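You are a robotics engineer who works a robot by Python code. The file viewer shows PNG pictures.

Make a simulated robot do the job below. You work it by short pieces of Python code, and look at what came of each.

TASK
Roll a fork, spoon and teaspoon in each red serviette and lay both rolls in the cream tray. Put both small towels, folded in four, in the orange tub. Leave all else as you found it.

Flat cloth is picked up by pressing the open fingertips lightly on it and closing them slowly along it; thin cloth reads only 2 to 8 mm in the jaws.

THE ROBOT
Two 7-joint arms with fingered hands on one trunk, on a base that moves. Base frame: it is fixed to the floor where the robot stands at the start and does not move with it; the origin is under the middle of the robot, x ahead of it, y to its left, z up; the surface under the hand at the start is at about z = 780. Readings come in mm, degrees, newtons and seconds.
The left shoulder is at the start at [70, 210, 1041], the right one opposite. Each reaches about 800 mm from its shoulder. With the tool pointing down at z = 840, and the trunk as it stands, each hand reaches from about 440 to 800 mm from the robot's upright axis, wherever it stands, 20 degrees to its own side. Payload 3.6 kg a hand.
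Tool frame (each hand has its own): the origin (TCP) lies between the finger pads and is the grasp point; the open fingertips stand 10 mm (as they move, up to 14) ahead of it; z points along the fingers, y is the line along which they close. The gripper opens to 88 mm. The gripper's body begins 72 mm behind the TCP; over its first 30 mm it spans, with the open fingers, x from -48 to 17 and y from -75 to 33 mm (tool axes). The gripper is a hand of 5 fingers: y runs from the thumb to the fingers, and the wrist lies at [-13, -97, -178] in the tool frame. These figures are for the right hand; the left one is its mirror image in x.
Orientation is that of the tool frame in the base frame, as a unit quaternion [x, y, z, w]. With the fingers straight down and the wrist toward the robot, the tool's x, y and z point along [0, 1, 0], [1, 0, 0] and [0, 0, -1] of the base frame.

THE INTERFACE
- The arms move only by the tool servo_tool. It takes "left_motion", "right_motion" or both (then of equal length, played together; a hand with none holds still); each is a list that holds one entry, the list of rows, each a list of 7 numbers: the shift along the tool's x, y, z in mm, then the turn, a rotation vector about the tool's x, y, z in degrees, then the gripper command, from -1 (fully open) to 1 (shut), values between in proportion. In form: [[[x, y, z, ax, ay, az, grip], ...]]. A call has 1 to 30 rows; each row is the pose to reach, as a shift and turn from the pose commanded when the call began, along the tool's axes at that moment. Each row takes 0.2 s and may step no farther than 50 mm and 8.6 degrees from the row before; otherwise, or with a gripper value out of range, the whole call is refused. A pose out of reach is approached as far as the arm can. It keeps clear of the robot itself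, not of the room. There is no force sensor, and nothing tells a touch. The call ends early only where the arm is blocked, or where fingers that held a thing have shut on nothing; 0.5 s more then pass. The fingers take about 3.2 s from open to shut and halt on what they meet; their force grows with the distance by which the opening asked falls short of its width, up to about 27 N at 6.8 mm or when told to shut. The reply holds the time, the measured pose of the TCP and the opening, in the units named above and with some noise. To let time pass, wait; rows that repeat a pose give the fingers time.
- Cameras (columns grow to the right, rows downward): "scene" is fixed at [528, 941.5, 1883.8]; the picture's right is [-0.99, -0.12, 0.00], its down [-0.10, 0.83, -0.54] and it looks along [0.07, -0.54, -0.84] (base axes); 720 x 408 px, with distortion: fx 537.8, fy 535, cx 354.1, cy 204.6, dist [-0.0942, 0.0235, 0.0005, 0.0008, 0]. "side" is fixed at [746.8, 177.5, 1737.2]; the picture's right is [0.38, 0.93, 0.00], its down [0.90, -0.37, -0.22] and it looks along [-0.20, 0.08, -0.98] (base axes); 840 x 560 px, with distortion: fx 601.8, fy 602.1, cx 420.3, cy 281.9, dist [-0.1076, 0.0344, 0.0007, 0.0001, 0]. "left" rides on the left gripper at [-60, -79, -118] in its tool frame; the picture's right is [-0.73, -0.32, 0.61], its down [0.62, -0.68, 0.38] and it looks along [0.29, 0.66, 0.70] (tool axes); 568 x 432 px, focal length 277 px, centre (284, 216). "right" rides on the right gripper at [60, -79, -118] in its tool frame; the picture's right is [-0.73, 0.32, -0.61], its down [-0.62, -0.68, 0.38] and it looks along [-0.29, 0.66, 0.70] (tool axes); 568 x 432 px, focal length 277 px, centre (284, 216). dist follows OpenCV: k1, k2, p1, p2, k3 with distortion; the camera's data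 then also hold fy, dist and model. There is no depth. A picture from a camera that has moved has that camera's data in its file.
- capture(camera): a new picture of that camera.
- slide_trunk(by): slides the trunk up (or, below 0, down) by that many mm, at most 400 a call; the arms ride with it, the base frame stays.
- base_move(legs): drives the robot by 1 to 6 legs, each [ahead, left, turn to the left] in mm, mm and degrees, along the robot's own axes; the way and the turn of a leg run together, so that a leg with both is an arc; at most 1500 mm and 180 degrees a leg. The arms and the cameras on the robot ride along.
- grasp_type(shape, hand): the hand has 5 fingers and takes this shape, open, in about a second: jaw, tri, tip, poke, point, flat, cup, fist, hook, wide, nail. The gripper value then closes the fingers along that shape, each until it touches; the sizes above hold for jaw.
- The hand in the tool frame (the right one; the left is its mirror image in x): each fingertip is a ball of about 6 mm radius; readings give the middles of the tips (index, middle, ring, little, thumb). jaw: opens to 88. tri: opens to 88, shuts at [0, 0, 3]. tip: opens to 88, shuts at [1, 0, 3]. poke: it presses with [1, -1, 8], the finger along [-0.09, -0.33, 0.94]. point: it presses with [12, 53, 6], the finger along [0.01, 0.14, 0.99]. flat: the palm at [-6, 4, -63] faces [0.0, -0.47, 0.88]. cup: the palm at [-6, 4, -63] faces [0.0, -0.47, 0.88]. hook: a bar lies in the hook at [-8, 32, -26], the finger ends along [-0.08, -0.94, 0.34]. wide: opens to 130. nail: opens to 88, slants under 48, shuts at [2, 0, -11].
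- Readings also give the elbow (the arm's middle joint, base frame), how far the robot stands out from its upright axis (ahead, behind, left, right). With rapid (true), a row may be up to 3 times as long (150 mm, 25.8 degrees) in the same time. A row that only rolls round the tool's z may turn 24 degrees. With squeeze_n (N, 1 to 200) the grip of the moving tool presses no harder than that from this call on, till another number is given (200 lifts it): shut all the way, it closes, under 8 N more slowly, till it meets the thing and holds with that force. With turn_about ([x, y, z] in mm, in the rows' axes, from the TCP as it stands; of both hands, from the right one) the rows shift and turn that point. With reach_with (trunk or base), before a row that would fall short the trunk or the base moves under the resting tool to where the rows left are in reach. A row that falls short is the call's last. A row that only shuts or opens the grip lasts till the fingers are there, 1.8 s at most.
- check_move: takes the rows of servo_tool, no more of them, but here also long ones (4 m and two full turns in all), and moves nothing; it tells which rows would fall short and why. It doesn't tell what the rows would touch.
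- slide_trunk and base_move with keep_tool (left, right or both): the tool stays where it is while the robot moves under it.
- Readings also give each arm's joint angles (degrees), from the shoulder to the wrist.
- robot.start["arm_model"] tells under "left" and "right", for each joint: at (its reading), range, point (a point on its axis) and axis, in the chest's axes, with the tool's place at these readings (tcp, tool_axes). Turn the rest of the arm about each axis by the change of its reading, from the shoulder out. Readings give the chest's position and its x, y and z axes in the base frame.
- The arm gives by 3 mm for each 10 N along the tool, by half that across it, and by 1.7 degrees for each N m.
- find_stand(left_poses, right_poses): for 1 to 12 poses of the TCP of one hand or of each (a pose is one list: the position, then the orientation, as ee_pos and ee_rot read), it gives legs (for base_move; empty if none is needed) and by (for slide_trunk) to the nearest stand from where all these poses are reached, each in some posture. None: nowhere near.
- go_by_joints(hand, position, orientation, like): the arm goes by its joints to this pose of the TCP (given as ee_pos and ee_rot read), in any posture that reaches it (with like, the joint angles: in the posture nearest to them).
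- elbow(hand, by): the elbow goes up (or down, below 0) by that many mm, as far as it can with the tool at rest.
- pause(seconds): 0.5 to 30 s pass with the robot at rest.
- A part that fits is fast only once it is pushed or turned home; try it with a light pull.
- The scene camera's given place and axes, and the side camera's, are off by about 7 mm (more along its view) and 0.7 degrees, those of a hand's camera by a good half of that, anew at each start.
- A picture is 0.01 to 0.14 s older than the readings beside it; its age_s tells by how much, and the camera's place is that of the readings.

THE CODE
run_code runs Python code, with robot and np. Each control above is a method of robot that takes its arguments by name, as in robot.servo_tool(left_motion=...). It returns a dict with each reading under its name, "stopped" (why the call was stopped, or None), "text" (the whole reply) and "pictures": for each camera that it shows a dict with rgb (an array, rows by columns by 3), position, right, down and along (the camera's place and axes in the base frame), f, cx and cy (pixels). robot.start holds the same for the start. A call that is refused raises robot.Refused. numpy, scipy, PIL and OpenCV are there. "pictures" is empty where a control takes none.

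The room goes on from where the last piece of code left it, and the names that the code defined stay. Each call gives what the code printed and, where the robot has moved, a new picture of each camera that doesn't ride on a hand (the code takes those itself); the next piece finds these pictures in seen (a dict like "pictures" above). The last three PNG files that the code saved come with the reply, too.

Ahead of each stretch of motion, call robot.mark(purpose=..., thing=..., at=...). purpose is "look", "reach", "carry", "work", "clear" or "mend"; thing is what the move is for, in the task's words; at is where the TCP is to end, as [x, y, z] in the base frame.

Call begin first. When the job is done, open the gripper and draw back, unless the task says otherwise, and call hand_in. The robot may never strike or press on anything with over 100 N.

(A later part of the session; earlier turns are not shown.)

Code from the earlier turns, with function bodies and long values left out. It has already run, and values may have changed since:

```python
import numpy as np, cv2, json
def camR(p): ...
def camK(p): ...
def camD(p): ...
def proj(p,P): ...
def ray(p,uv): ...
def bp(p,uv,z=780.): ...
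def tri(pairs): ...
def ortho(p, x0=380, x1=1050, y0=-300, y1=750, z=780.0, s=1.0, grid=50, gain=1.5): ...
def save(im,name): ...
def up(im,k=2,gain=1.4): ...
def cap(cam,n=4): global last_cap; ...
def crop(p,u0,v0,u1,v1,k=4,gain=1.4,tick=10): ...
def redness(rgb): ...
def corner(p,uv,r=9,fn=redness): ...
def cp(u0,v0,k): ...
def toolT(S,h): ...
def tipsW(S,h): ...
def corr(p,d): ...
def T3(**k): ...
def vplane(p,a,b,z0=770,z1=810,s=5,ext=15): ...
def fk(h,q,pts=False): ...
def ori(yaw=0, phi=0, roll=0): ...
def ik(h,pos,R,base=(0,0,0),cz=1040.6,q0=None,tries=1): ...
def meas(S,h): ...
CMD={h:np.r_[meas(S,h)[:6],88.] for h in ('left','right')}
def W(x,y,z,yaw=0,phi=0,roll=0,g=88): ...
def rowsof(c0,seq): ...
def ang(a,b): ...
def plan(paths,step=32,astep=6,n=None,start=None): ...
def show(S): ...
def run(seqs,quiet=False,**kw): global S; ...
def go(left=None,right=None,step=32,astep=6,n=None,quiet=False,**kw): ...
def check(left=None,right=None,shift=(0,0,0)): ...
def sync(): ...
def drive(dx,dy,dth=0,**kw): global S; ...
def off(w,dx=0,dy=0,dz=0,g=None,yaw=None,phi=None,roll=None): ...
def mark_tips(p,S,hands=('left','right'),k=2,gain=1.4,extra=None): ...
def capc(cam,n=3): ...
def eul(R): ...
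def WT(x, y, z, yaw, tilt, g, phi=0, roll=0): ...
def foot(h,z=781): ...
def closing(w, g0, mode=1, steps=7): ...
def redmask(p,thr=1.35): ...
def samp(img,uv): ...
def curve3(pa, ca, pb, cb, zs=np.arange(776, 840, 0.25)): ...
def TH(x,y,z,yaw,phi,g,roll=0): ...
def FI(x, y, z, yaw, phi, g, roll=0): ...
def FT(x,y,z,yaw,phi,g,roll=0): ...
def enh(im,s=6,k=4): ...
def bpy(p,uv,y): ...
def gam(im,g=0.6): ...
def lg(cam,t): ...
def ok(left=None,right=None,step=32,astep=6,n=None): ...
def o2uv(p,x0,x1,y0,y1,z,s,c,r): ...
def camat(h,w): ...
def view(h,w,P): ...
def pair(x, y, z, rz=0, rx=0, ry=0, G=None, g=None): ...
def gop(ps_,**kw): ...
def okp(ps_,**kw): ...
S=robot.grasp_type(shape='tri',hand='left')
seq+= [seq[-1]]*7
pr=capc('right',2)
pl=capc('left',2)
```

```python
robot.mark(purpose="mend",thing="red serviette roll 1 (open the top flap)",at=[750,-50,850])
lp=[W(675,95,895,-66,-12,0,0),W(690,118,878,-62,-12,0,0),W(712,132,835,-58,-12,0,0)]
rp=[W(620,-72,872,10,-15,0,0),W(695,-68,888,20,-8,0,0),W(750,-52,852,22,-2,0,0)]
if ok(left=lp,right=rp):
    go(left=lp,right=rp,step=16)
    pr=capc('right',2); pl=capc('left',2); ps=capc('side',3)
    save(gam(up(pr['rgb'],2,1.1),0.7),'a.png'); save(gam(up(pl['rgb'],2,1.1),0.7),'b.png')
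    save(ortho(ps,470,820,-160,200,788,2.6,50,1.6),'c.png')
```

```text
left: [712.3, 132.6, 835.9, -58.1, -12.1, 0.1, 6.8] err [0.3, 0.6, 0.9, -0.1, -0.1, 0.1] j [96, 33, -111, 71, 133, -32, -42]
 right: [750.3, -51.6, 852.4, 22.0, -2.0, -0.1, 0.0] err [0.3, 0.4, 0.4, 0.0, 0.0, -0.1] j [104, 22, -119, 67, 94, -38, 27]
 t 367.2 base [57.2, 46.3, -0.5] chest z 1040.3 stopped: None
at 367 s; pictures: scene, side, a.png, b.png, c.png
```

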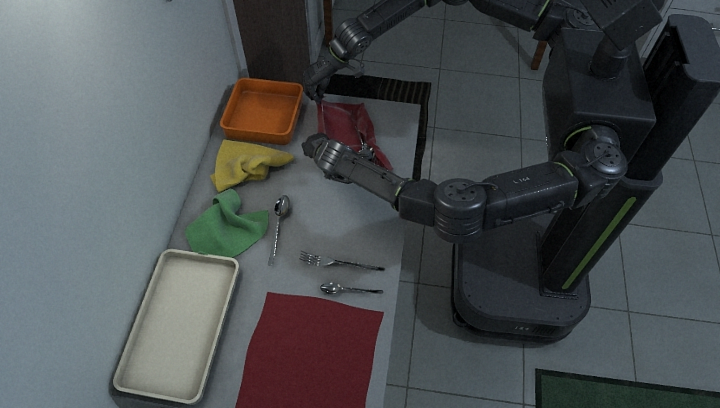

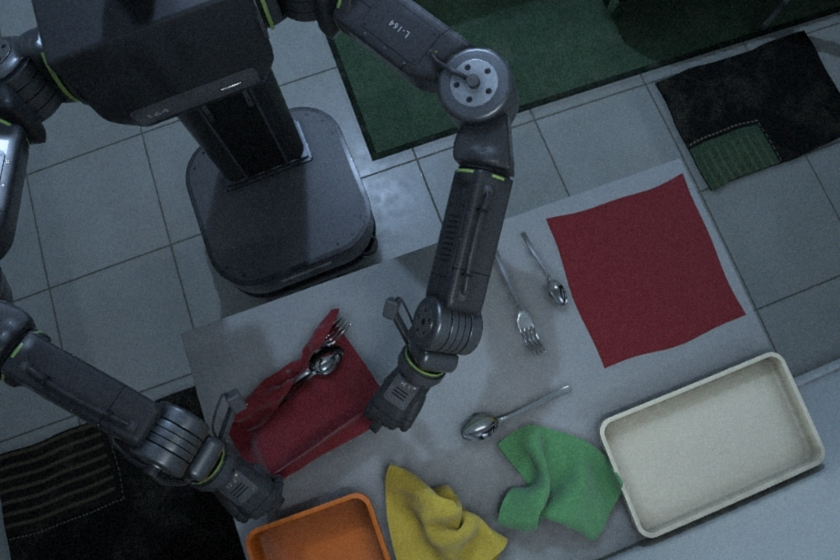

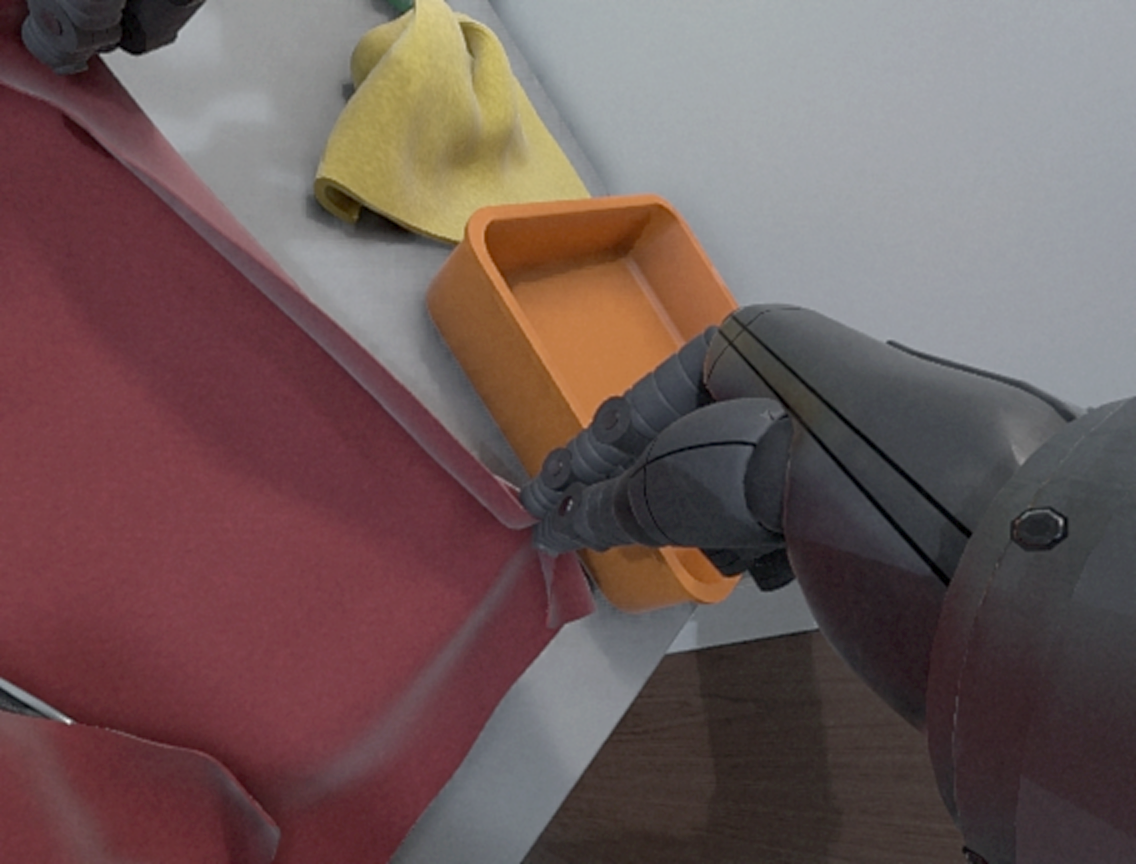

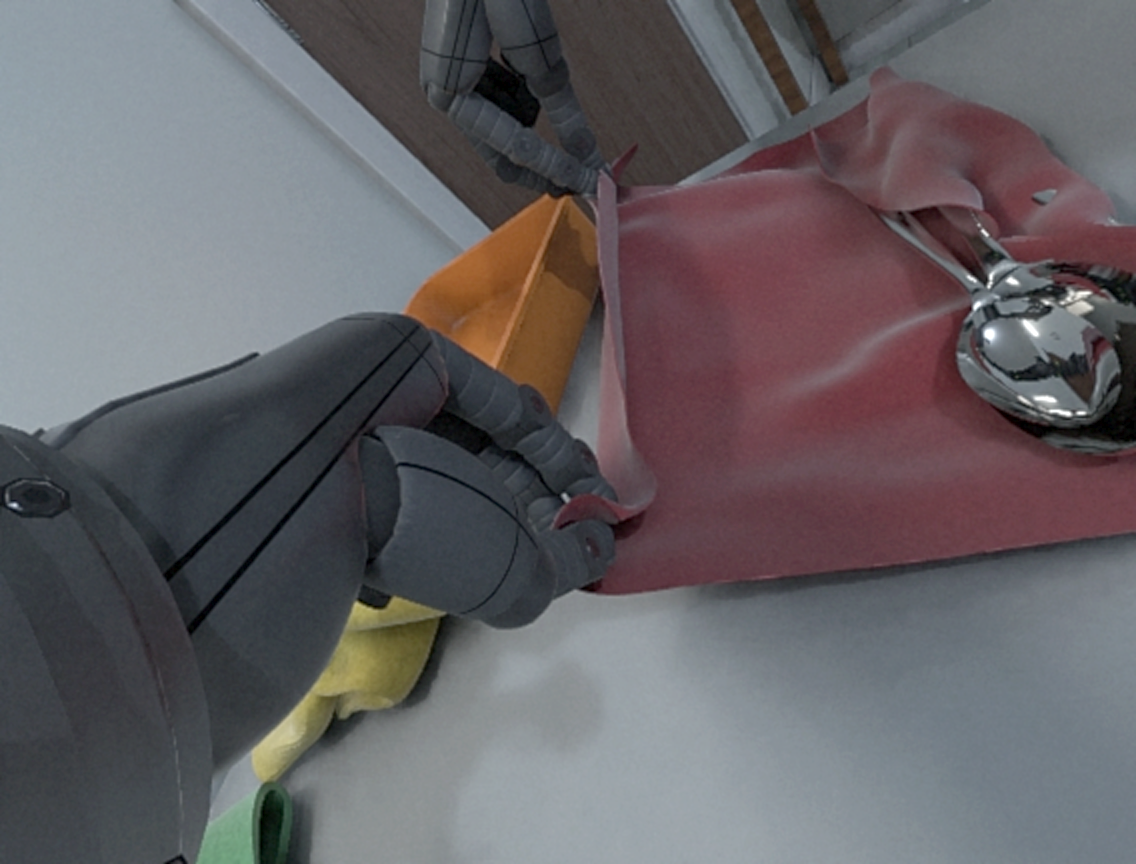

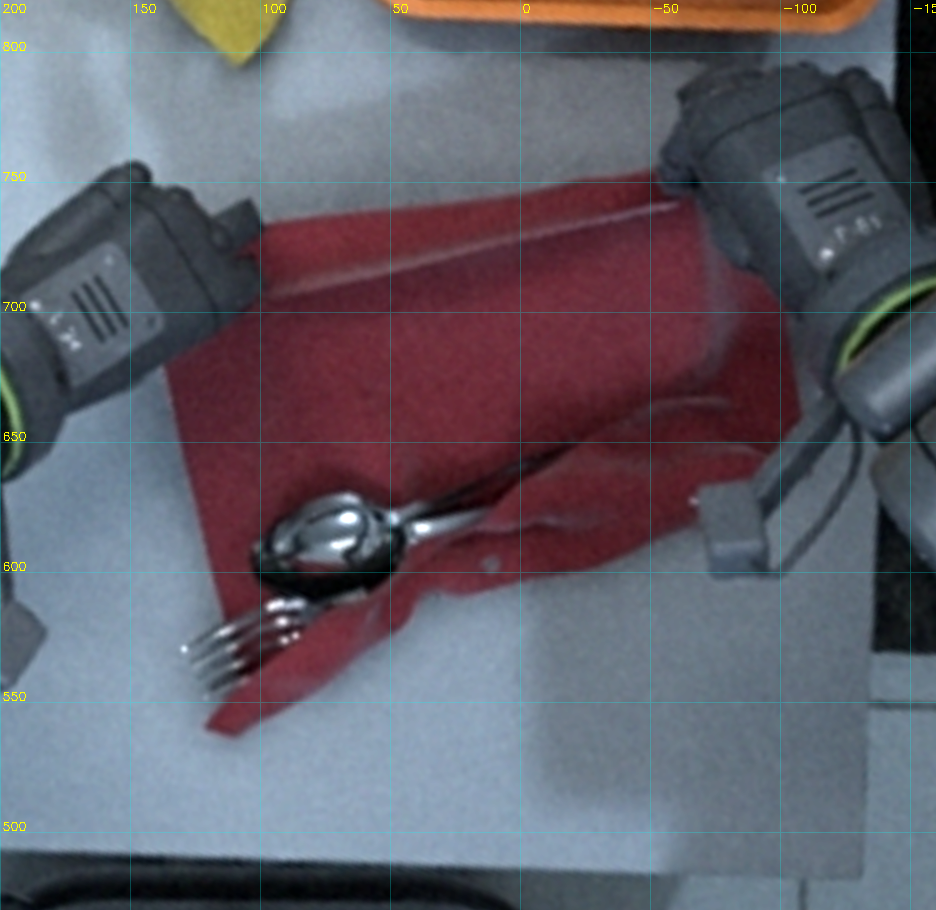

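```python
robot.mark(purpose="mend",thing="red serviette roll 1 (inner flap's corner)",at=[545,170,825])
go(left=[W(724,134,804,-58,-14,0,0)],step=14,quiet=True)
L=CMD['left'].copy()
run({'left':np.array([off(L,g=10),off(L,dx=-1,dy=3,g=20),off(L,dx=-3,dy=12,dz=2,g=26),off(L,dx=-8,dy=28,dz=10,g=26)])},quiet=True,squeeze_n=6)
p=[W(665,185,835,-64,-20,0,24),W(560,172,822,-72,-24,0,22)]
if ok(left=p):
    go(left=p,step=30)
    pl=capc('left',3); pr=capc('right',2); ps=capc('side',3)
    save(gam(up(pl['rgb'],2,1.1),0.7),'a.png'); save(gam(crop(pl,270,130,420,290,6,1.1),0.7),'b.png')
    save(ortho(ps,470,820,-160,200,788,2.6,50,1.6),'c.png')
```

```text
left: [560.2, 173.1, 822.5, -71.8, -23.8, 0.4, 21.9] err [0.2, 1.1, 0.5, 0.2, 0.2, 0.4] j [86, 62, -102, 106, 138, -28, -64]
 right: [750.4, -51.5, 852.5, 22.0, -2.0, -0.1, 0.0] err [0.4, 0.5, 0.5, 0.0, 0.0, -0.1] j [104, 21, -120, 67, 96, -37, 26]
 t 371.7 base [57.2, 46.3, -0.5] chest z 1040.8 stopped: None
at 372 s; pictures: scene, side, a.png, b.png, c.png
```

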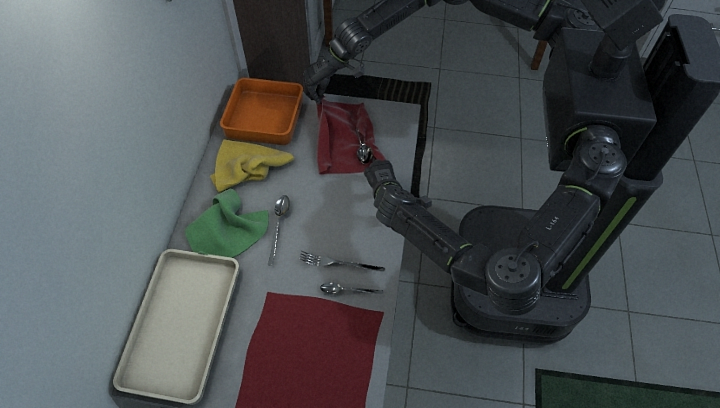

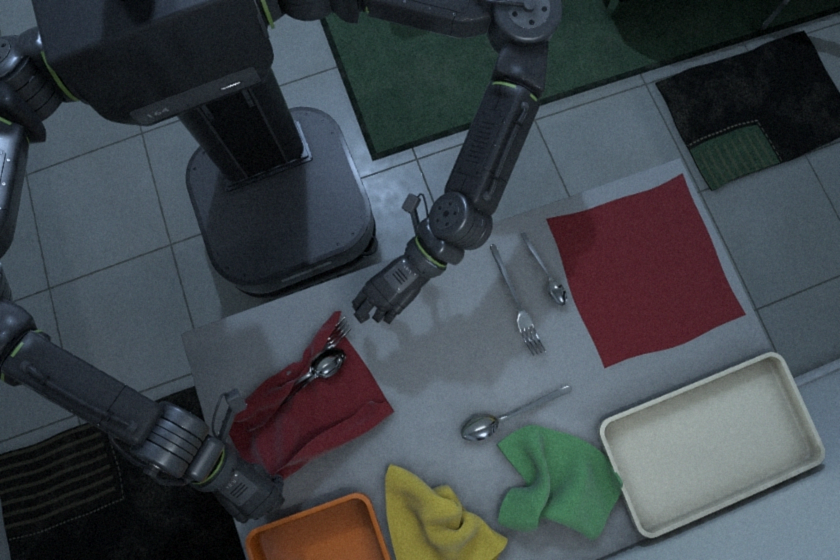

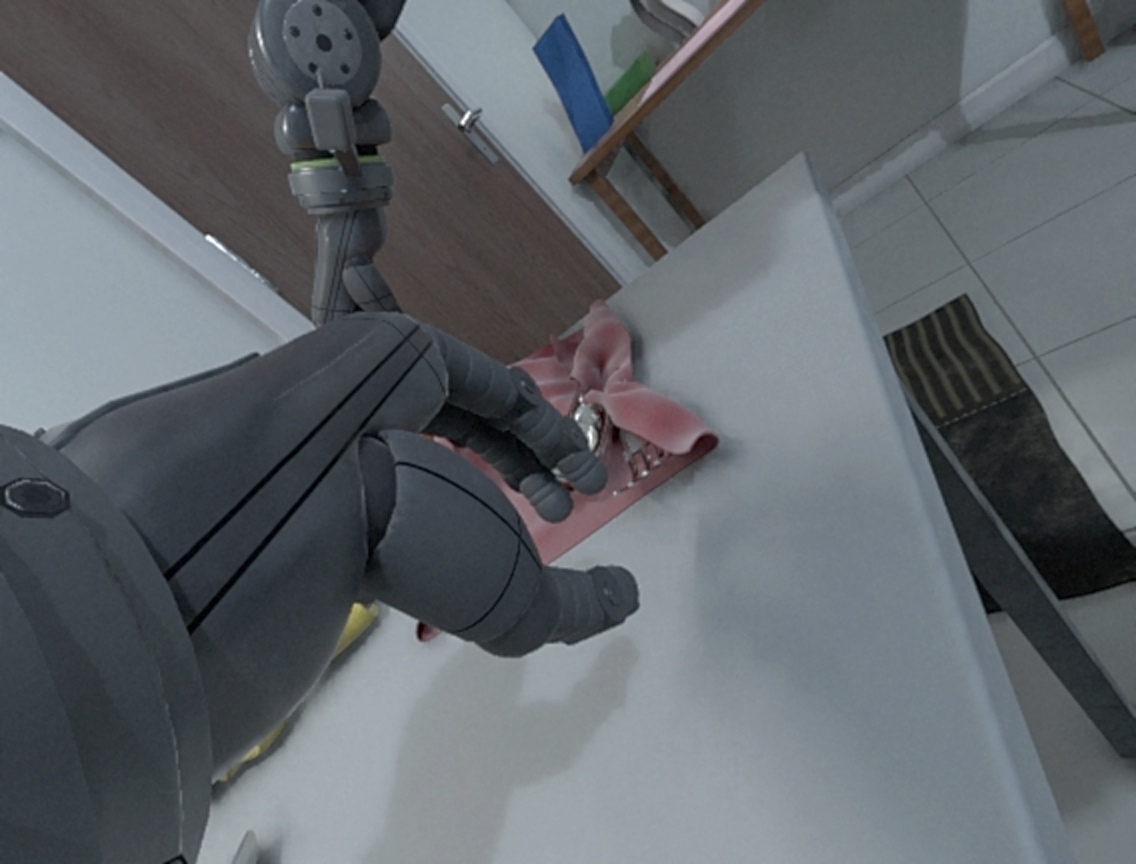

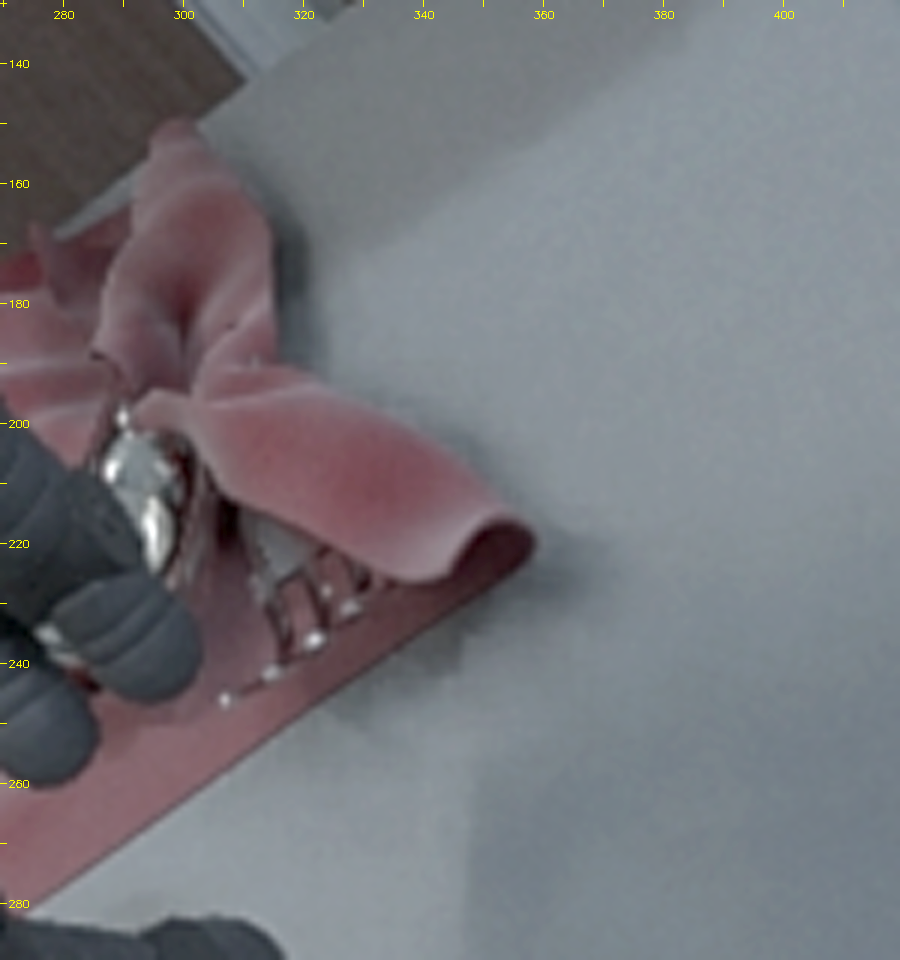

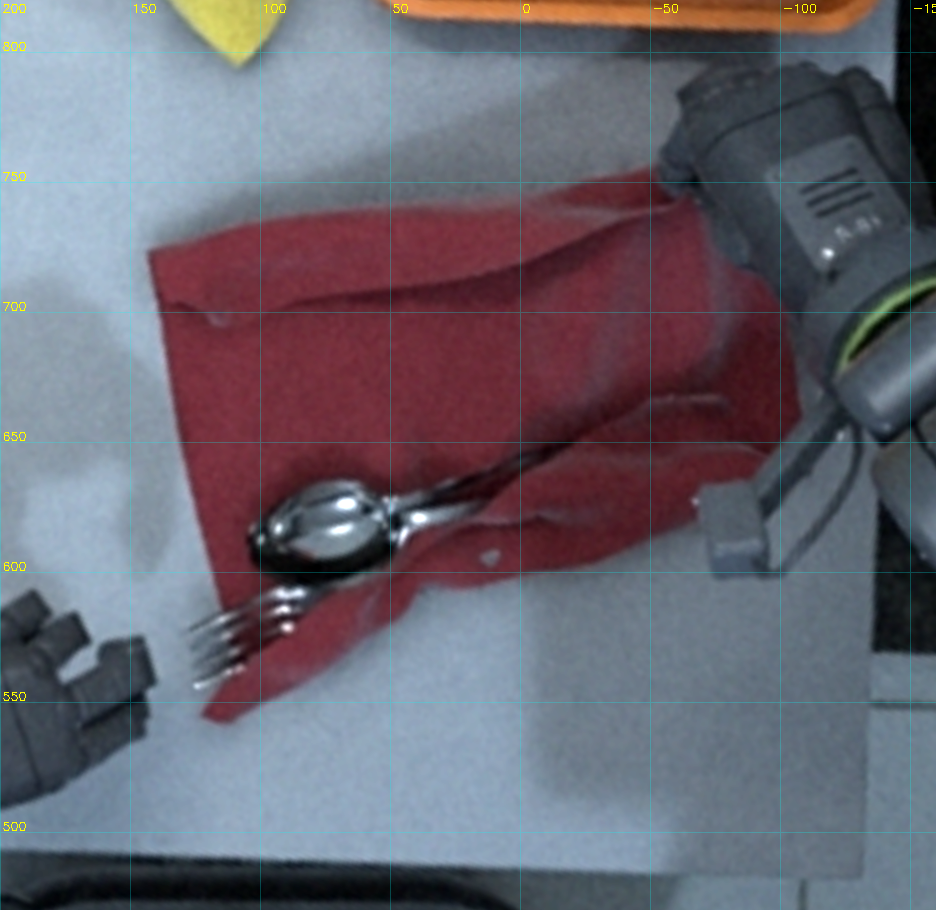

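```python
save(gam(crop(ps,305,298,365,358,14,1.2,5),0.7),'a.png')
A=(470,820,-160,200,788,2.6)
for n,a,b in [('corner',(201,714),(340,226)),('loop top',(214,721),(353,215.5)),('loop near',(228,722),(358.5,220)),('tine4',(190,631),(306.7,246)),('tine1',(194,688),(327.5,230.5))]:
    print(n,tri([(ps,o2uv(ps,*A,*a)),(pl,b)]))
curve3(pl,[(340,226),(330,223.5),(320,217.5),(308,211),(300,201)],ps,[o2uv(ps,*A,*a) for a in [(201,714),(230,690),(270,655),(310,625),(370,595),(410,560)]],zs=np.arange(780,815,0.25))
for uv in [(358,223),(340,235),(320,248),(290,269)]: print('base edge',np.round(bp(pl,uv,781.3)[0],1))
```

```text
corner (array([547.41212174, 123.18724265, 798.16569069]), [np.float64(0.2224755836453921), np.float64(0.22247558364548464)])
loop top (array([541.33248704, 116.36871011, 794.42620149]), [np.float64(3.231635421108783), np.float64(3.231635421108676)])
loop near (array([540.88883459, 111.51062375, 786.47270083]), [np.float64(1.3187689657739339), np.float64(1.318768965773963)])
tine4 (array([578.33237766, 126.74271579, 797.98215216]), [np.float64(1.0950959678167158), np.float64(1.0950959678165897)])
tine1 (array([556.9624729 , 125.33260352, 800.55268956]), [np.float64(1.255282202755775), np.float64(1.2552822027558934)])
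(340, 226) [547.2 123.1 798.2] 0.2 783.5 799.25
(330, 223.5) [565.6  99.  788. ] 0.0 780.0 803.5
(320, 217.5) [568.5  98.5 797.2] 0.0 782.0 811.0
(308, 211) [572.2  98.  807.8] 0.3 795.75 814.75
(300, 201) [601.4  48.3 795.2] 0.0 792.0 807.0
base edge [543.9 106.3 781.3]
base edge [560.4 109.7 781.3]
base edge [580.  113.3 781.3]
base edge [612.  121.  781.3]
at 372 s; pictures: a.png
```

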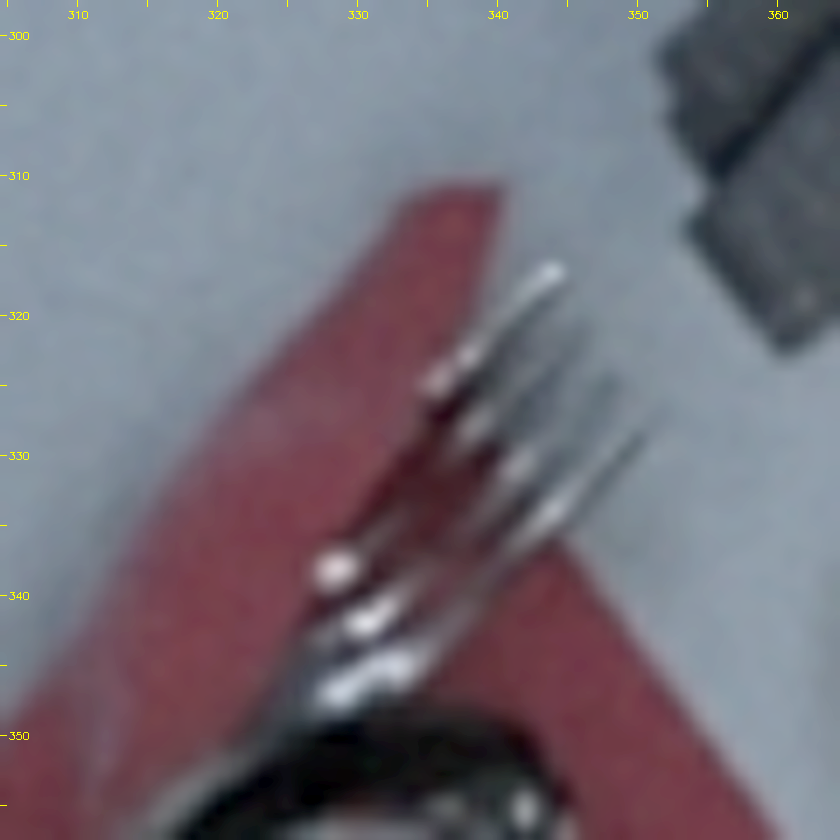

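```python
def IX(h,x,y,z,yaw,phi,g,roll=0):
    sg=1 if h=='right' else -1
    R=ori(yaw,phi,roll); p=np.array([x,y,z])-R@np.array([7*sg,g/2+6.0,2.8]); return W(*p,yaw,phi,roll,g)
a=IX('left',561,146,800,-50,-10,4); b=IX('left',565.5,136,796.5,-45,-8,4); c=IX('left',580,107,796,-45,-8,4)
robot.mark(purpose="mend",thing="fork in roll 1 (push it back inside)",at=c[:3].tolist())
if ok(left=[a,b,c]):
    go(left=[a,b,c],step=[14,8,5],astep=6,squeeze_n=6)
    pl=capc('left',3); ps=capc('side',3)
    save(gam(mark_tips(pl,S,k=2,gain=1.1),0.7),'a.png')
    save(ortho(ps,470,820,-160,200,788,2.6,50,1.6),'c.png')
```

```text
left: [579.0, 118.6, 798.9, -45.0, -8.1, 0.1, 2.2] err [-0.1, 0.8, 1.2, 0.0, -0.1, 0.1] j [89, 48, -104, 113, 58, -37, 37]
 right: [750.5, -52.1, 852.7, 22.0, -2.0, -0.1, 0.0] err [0.5, -0.1, 0.7, 0.0, 0.0, -0.1] j [104, 21, -120, 67, 96, -37, 27]
 t 375.8 base [57.2, 46.3, -0.5] chest z 1041.3 stopped: None
at 376 s; pictures: scene, side, a.png, c.png
```

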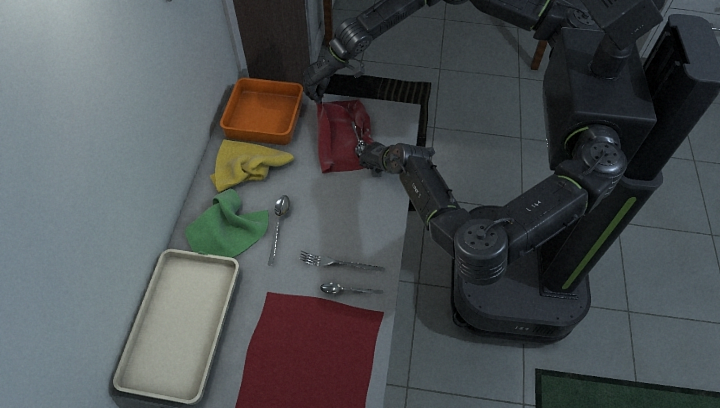

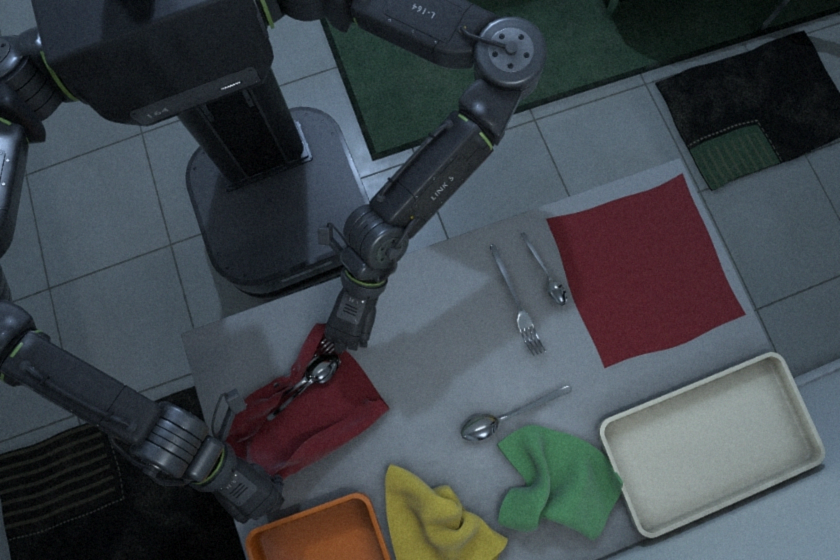

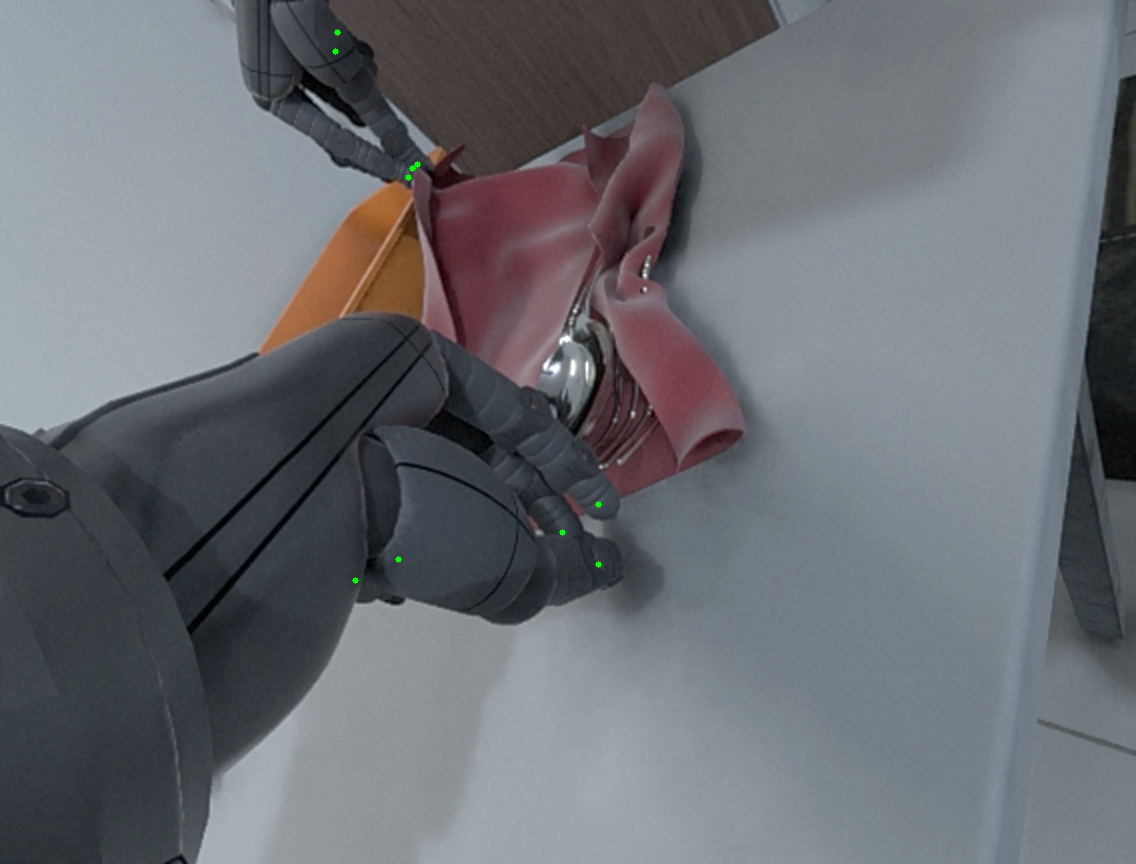

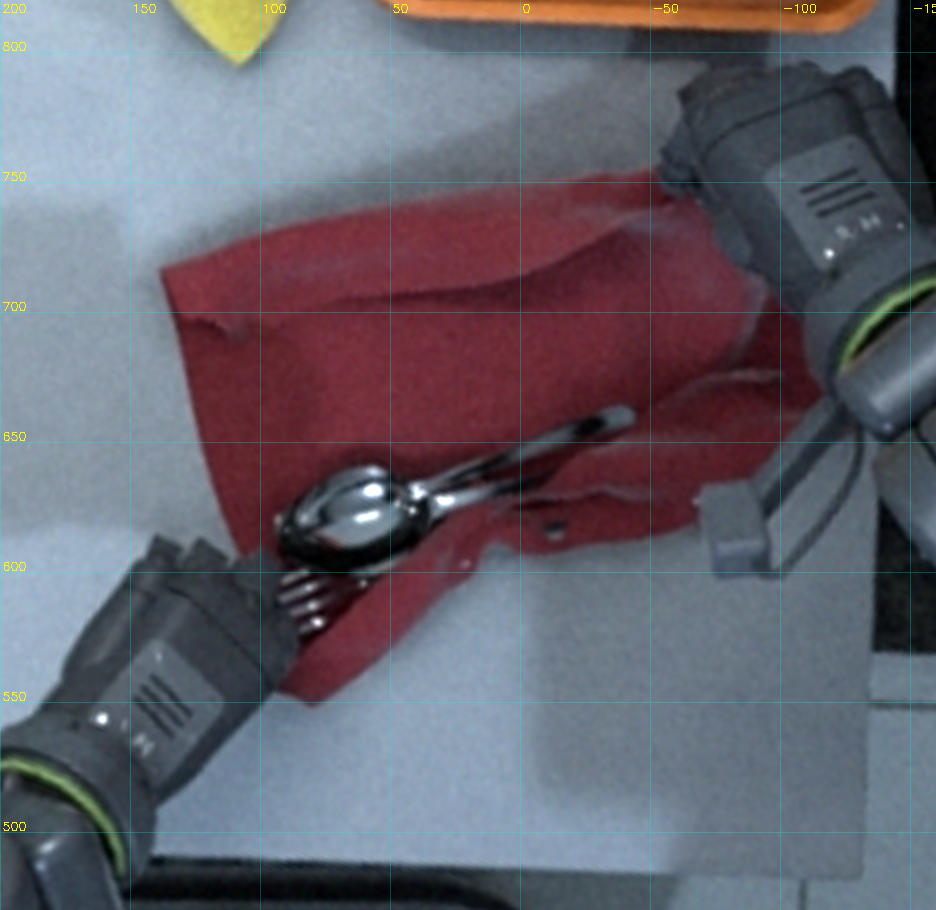

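```python
save(gam(crop(pl,270,90,390,250,7,1.1),0.7),'a.png')
save(gam(crop(ps,250,315,340,415,10,1.2,5),0.7),'b.png')
```

```text
at 376 s; pictures: a.png, b.png
```

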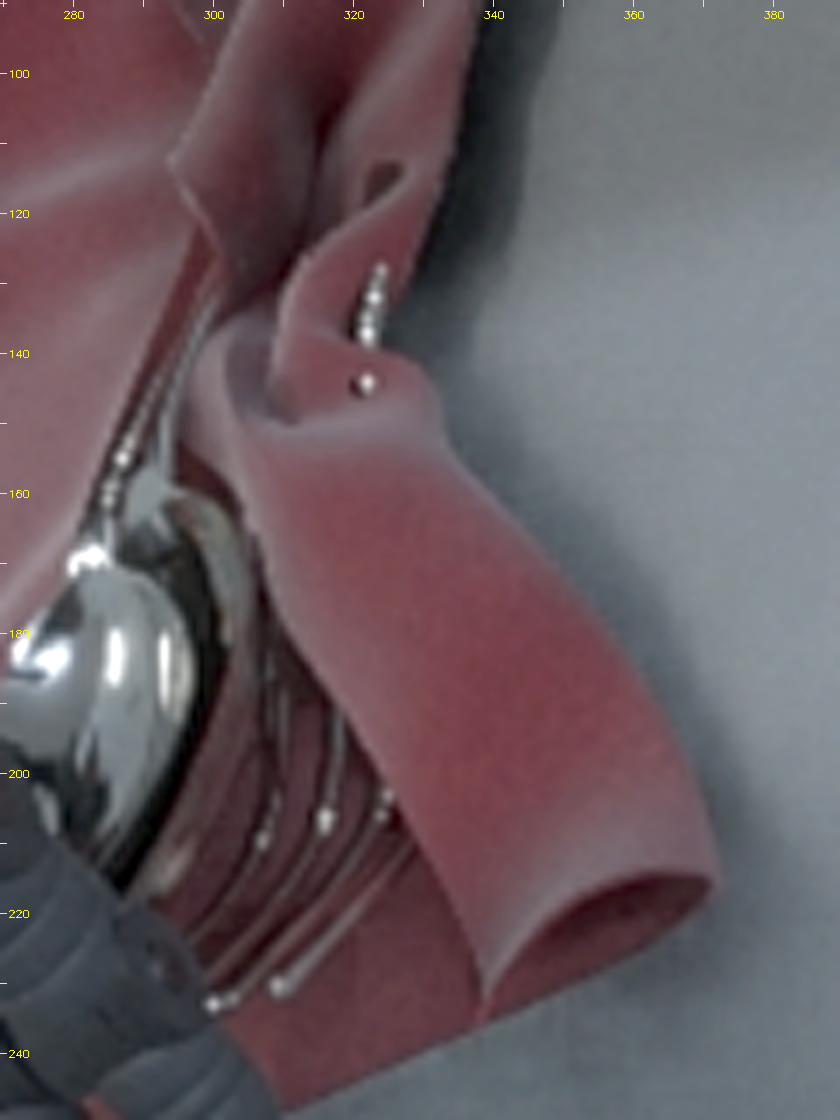

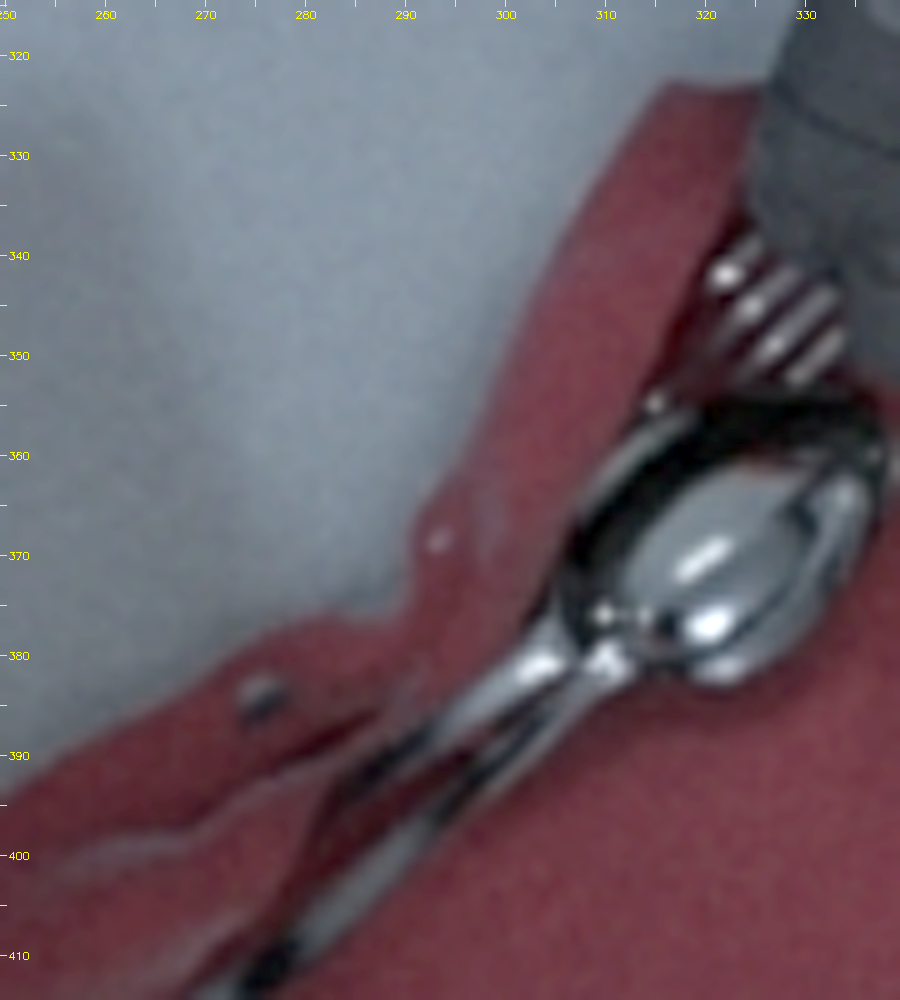

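```python
print('corner',np.round(bp(pl,(338.3,235),782.5)[0],1),np.round(bp(pl,(338.3,235),786)[0],1))
print('fold end',tri([(ps,(316,322.5)),(pl,(371.5,215.5))]))
for uv in [(309,230.5),(300,233)]: print('tine',np.round(bp(pl,uv,798.5)[0],1))
for uv in [(365,221),(350,229),(330,239),(312,248)]: print('base edge',np.round(bp(pl,uv,781.3)[0],1))
print('free edge'); curve3(pl,[(337,228),(333,217),(326,203),(318,191),(310,180)],ps,[(326,323),(324,331),(321,337),(317,346),(313,356),(308,366),(303,376)],zs=np.arange(780,815,0.25))
for uv in [(316,322.5),(311,330),(306,338),(302,346),(298,357)]: print('fold',np.round(bp(ps,uv,787)[0],1))
for uv in [(338,360),(325,354),(312,360),(306,372),(322,383),(333,375)]: print('bowl',np.round(bp(ps,uv,795)[0],1))
```

```text
corner [567.8  89.6 782.5] [565.   91.2 786. ]
fold end (array([547.32761867,  79.12737761, 786.53547508]), [np.float64(0.5163810432029691), np.float64(0.516381043202988)])
tine [576.1  95.  798.5]
tine [582.4  96.9 798.5]
base edge [553.7  79.4 781.3]
base edge [561.9  84.8 781.3]
base edge [573.8  92.1 781.3]
base edge [585.4  99.2 781.3]
free edge
(337, 228) [563.2  89.2 791.2] 0.0 786.5 797.5
(333, 217) [571.3  80.5 788. ] 0.0 784.5 791.25
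(326, 203) [582.   69.5 786.5] 0.0 782.5 790.25
(318, 191) [592.7  59.6 786.5] 0.0 782.5 790.75
(310, 180) [601.7  51.3 789. ] 0.0 786.0 792.25
fold [547.7  79.6 787. ]
fold [556.  68. 787.]
fold [565.1  56.2 787. ]
fold [574.7  45.9 787. ]
fold [588.7  34.  787. ]
bowl [618.  92. 795.]
bowl [601.5  76.4 795. ]
bowl [602.7  54.1 795. ]
bowl [616.7  38.9 795. ]
bowl [642.   56.3 795. ]
bowl [636.9  76.5 795. ]
at 376 s; pictures: none, as the robot has not moved
```

```python
yw=-49
u=np.array([np.cos(np.radians(yw)),np.sin(np.radians(yw))]); T0=np.array([547.,89.5])
def pin(g,z=790.0,phi=-1): 
    p=T0+u*(g/2+6.3); return W(p[0],p[1],z,yw,phi,0,g)
a=W(566,112,812,-47,-5,0,14); b=off(pin(22),dz=20); c=pin(22,789.3)
robot.mark(purpose="mend",thing="red serviette roll 1 (pinch the inner flap)",at=c[:3].tolist())
if ok(left=[a,b,c]):
    go(left=[a,b,c],step=[12,14,7],astep=6,quiet=True,squeeze_n=6)
    seq=[pin(g,z,ph) for g,z,ph in ((18,789.3,-1),(14,789.3,-1),(10,789.4,-2),(6,789.8,-4),(3,790.2,-6),(0,790.5,-7))]
    seq+=[seq[-1]]*7
    run({'left':np.array(seq)},squeeze_n=6)
    pl=capc('left',3); ps=capc('side',3)
    save(gam(up(pl['rgb'],2,1.1),0.7),'a.png'); print(S['left_fingertips'])
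```

```text
left: [551.1, 85.5, 791.2, -48.9, -7.3, 0.2, 8.3] err [-0.0, 0.8, 0.7, 0.1, -0.3, 0.2] j [88, 44, -104, 116, 54, -39, 41]
 right: [750.4, -52.2, 852.8, 22.0, -2.0, -0.1, 0.0] err [0.4, -0.2, 0.8, 0.0, 0.0, -0.1] j [104, 21, -120, 67, 96, -37, 27]
 t 381.7 base [57.2, 46.3, -0.5] chest z 1041.0 stopped: None
[[-6.8, 7.7, 2.0], [7.5, 8.0, 2.0], [21.0, -4.0, -55.6], [31.1, -5.7, -58.9], [-0.3, -3.7, 0.7]]
at 383 s; pictures: scene, side, a.png
```

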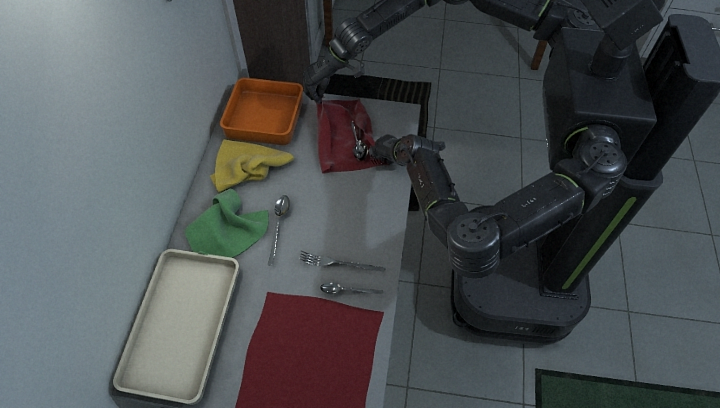

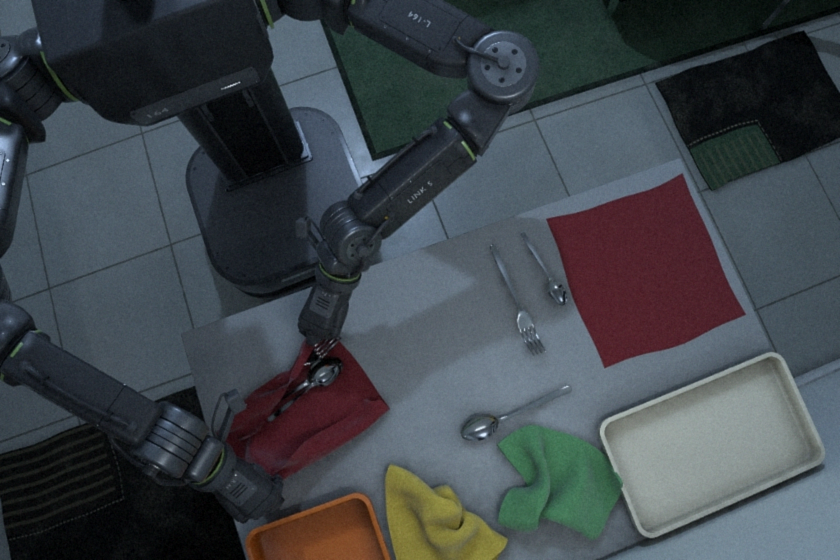

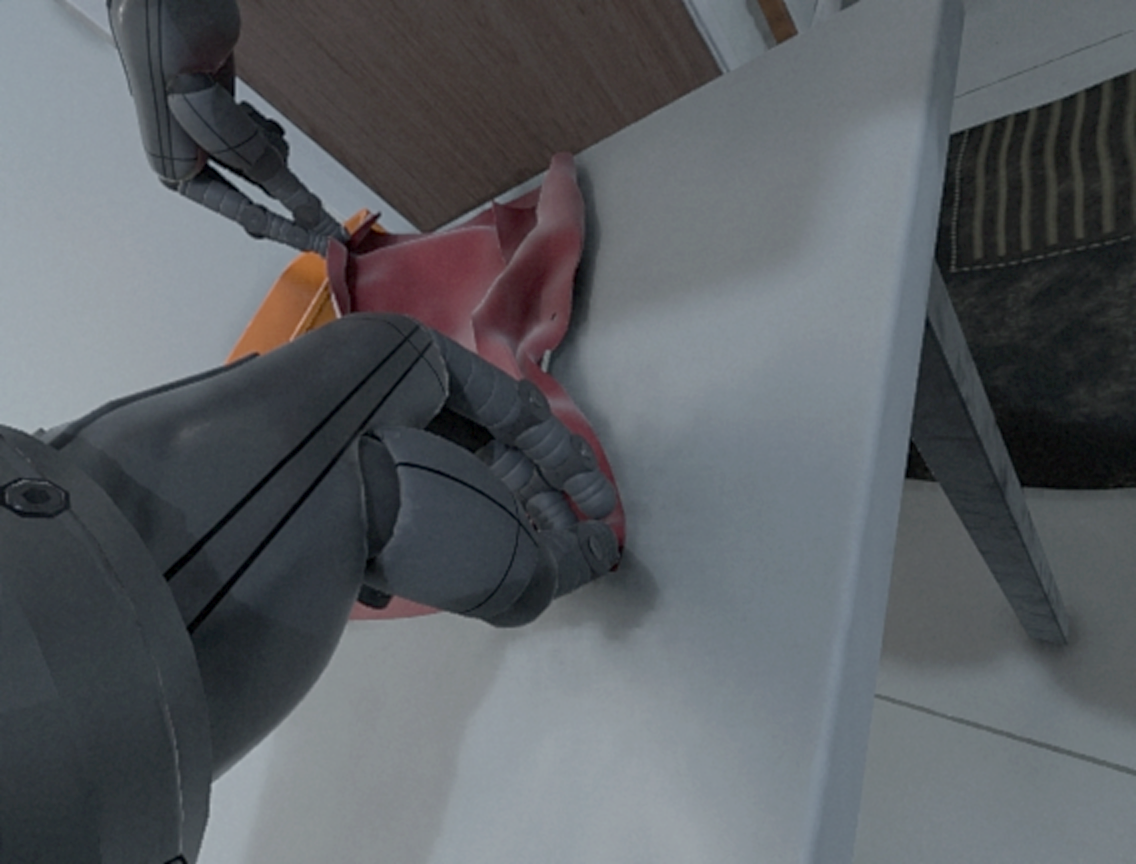

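```python
robot.mark(purpose="work",thing="red serviette roll 1 (roll the inner flap over the cutlery)",at=[648,112,815])
p=[W(556,91,812,-52,-8,-3,0),W(574,100,833,-56,-10,-8,0),W(600,108,844,-60,-12,-14,0)]
if ok(left=p):
    go(left=p,step=9,astep=4)
    pl=capc('left',3); ps=capc('side',3); pc=capc('scene',3)
    save(gam(up(pl['rgb'],2,1.1),0.7),'a.png')
    save(ortho(ps,470,820,-160,200,788,2.6,50,1.6),'c.png')
```

```text
left: [600.0, 108.6, 844.0, -60.0, -12.0, -13.9, 7.8] err [0.0, 0.6, 0.0, 0.0, 0.0, 0.1] j [88, 46, -96, 96, 114, -38, -18]
 right: [750.6, -52.0, 852.7, 22.0, -2.0, -0.1, 0.0] err [0.6, 0.0, 0.7, 0.0, 0.0, -0.1] j [104, 21, -120, 67, 95, -37, 27]
 t 385.5 base [57.2, 46.3, -0.5] chest z 1040.9 stopped: None
at 386 s; pictures: scene, side, a.png, c.png
```

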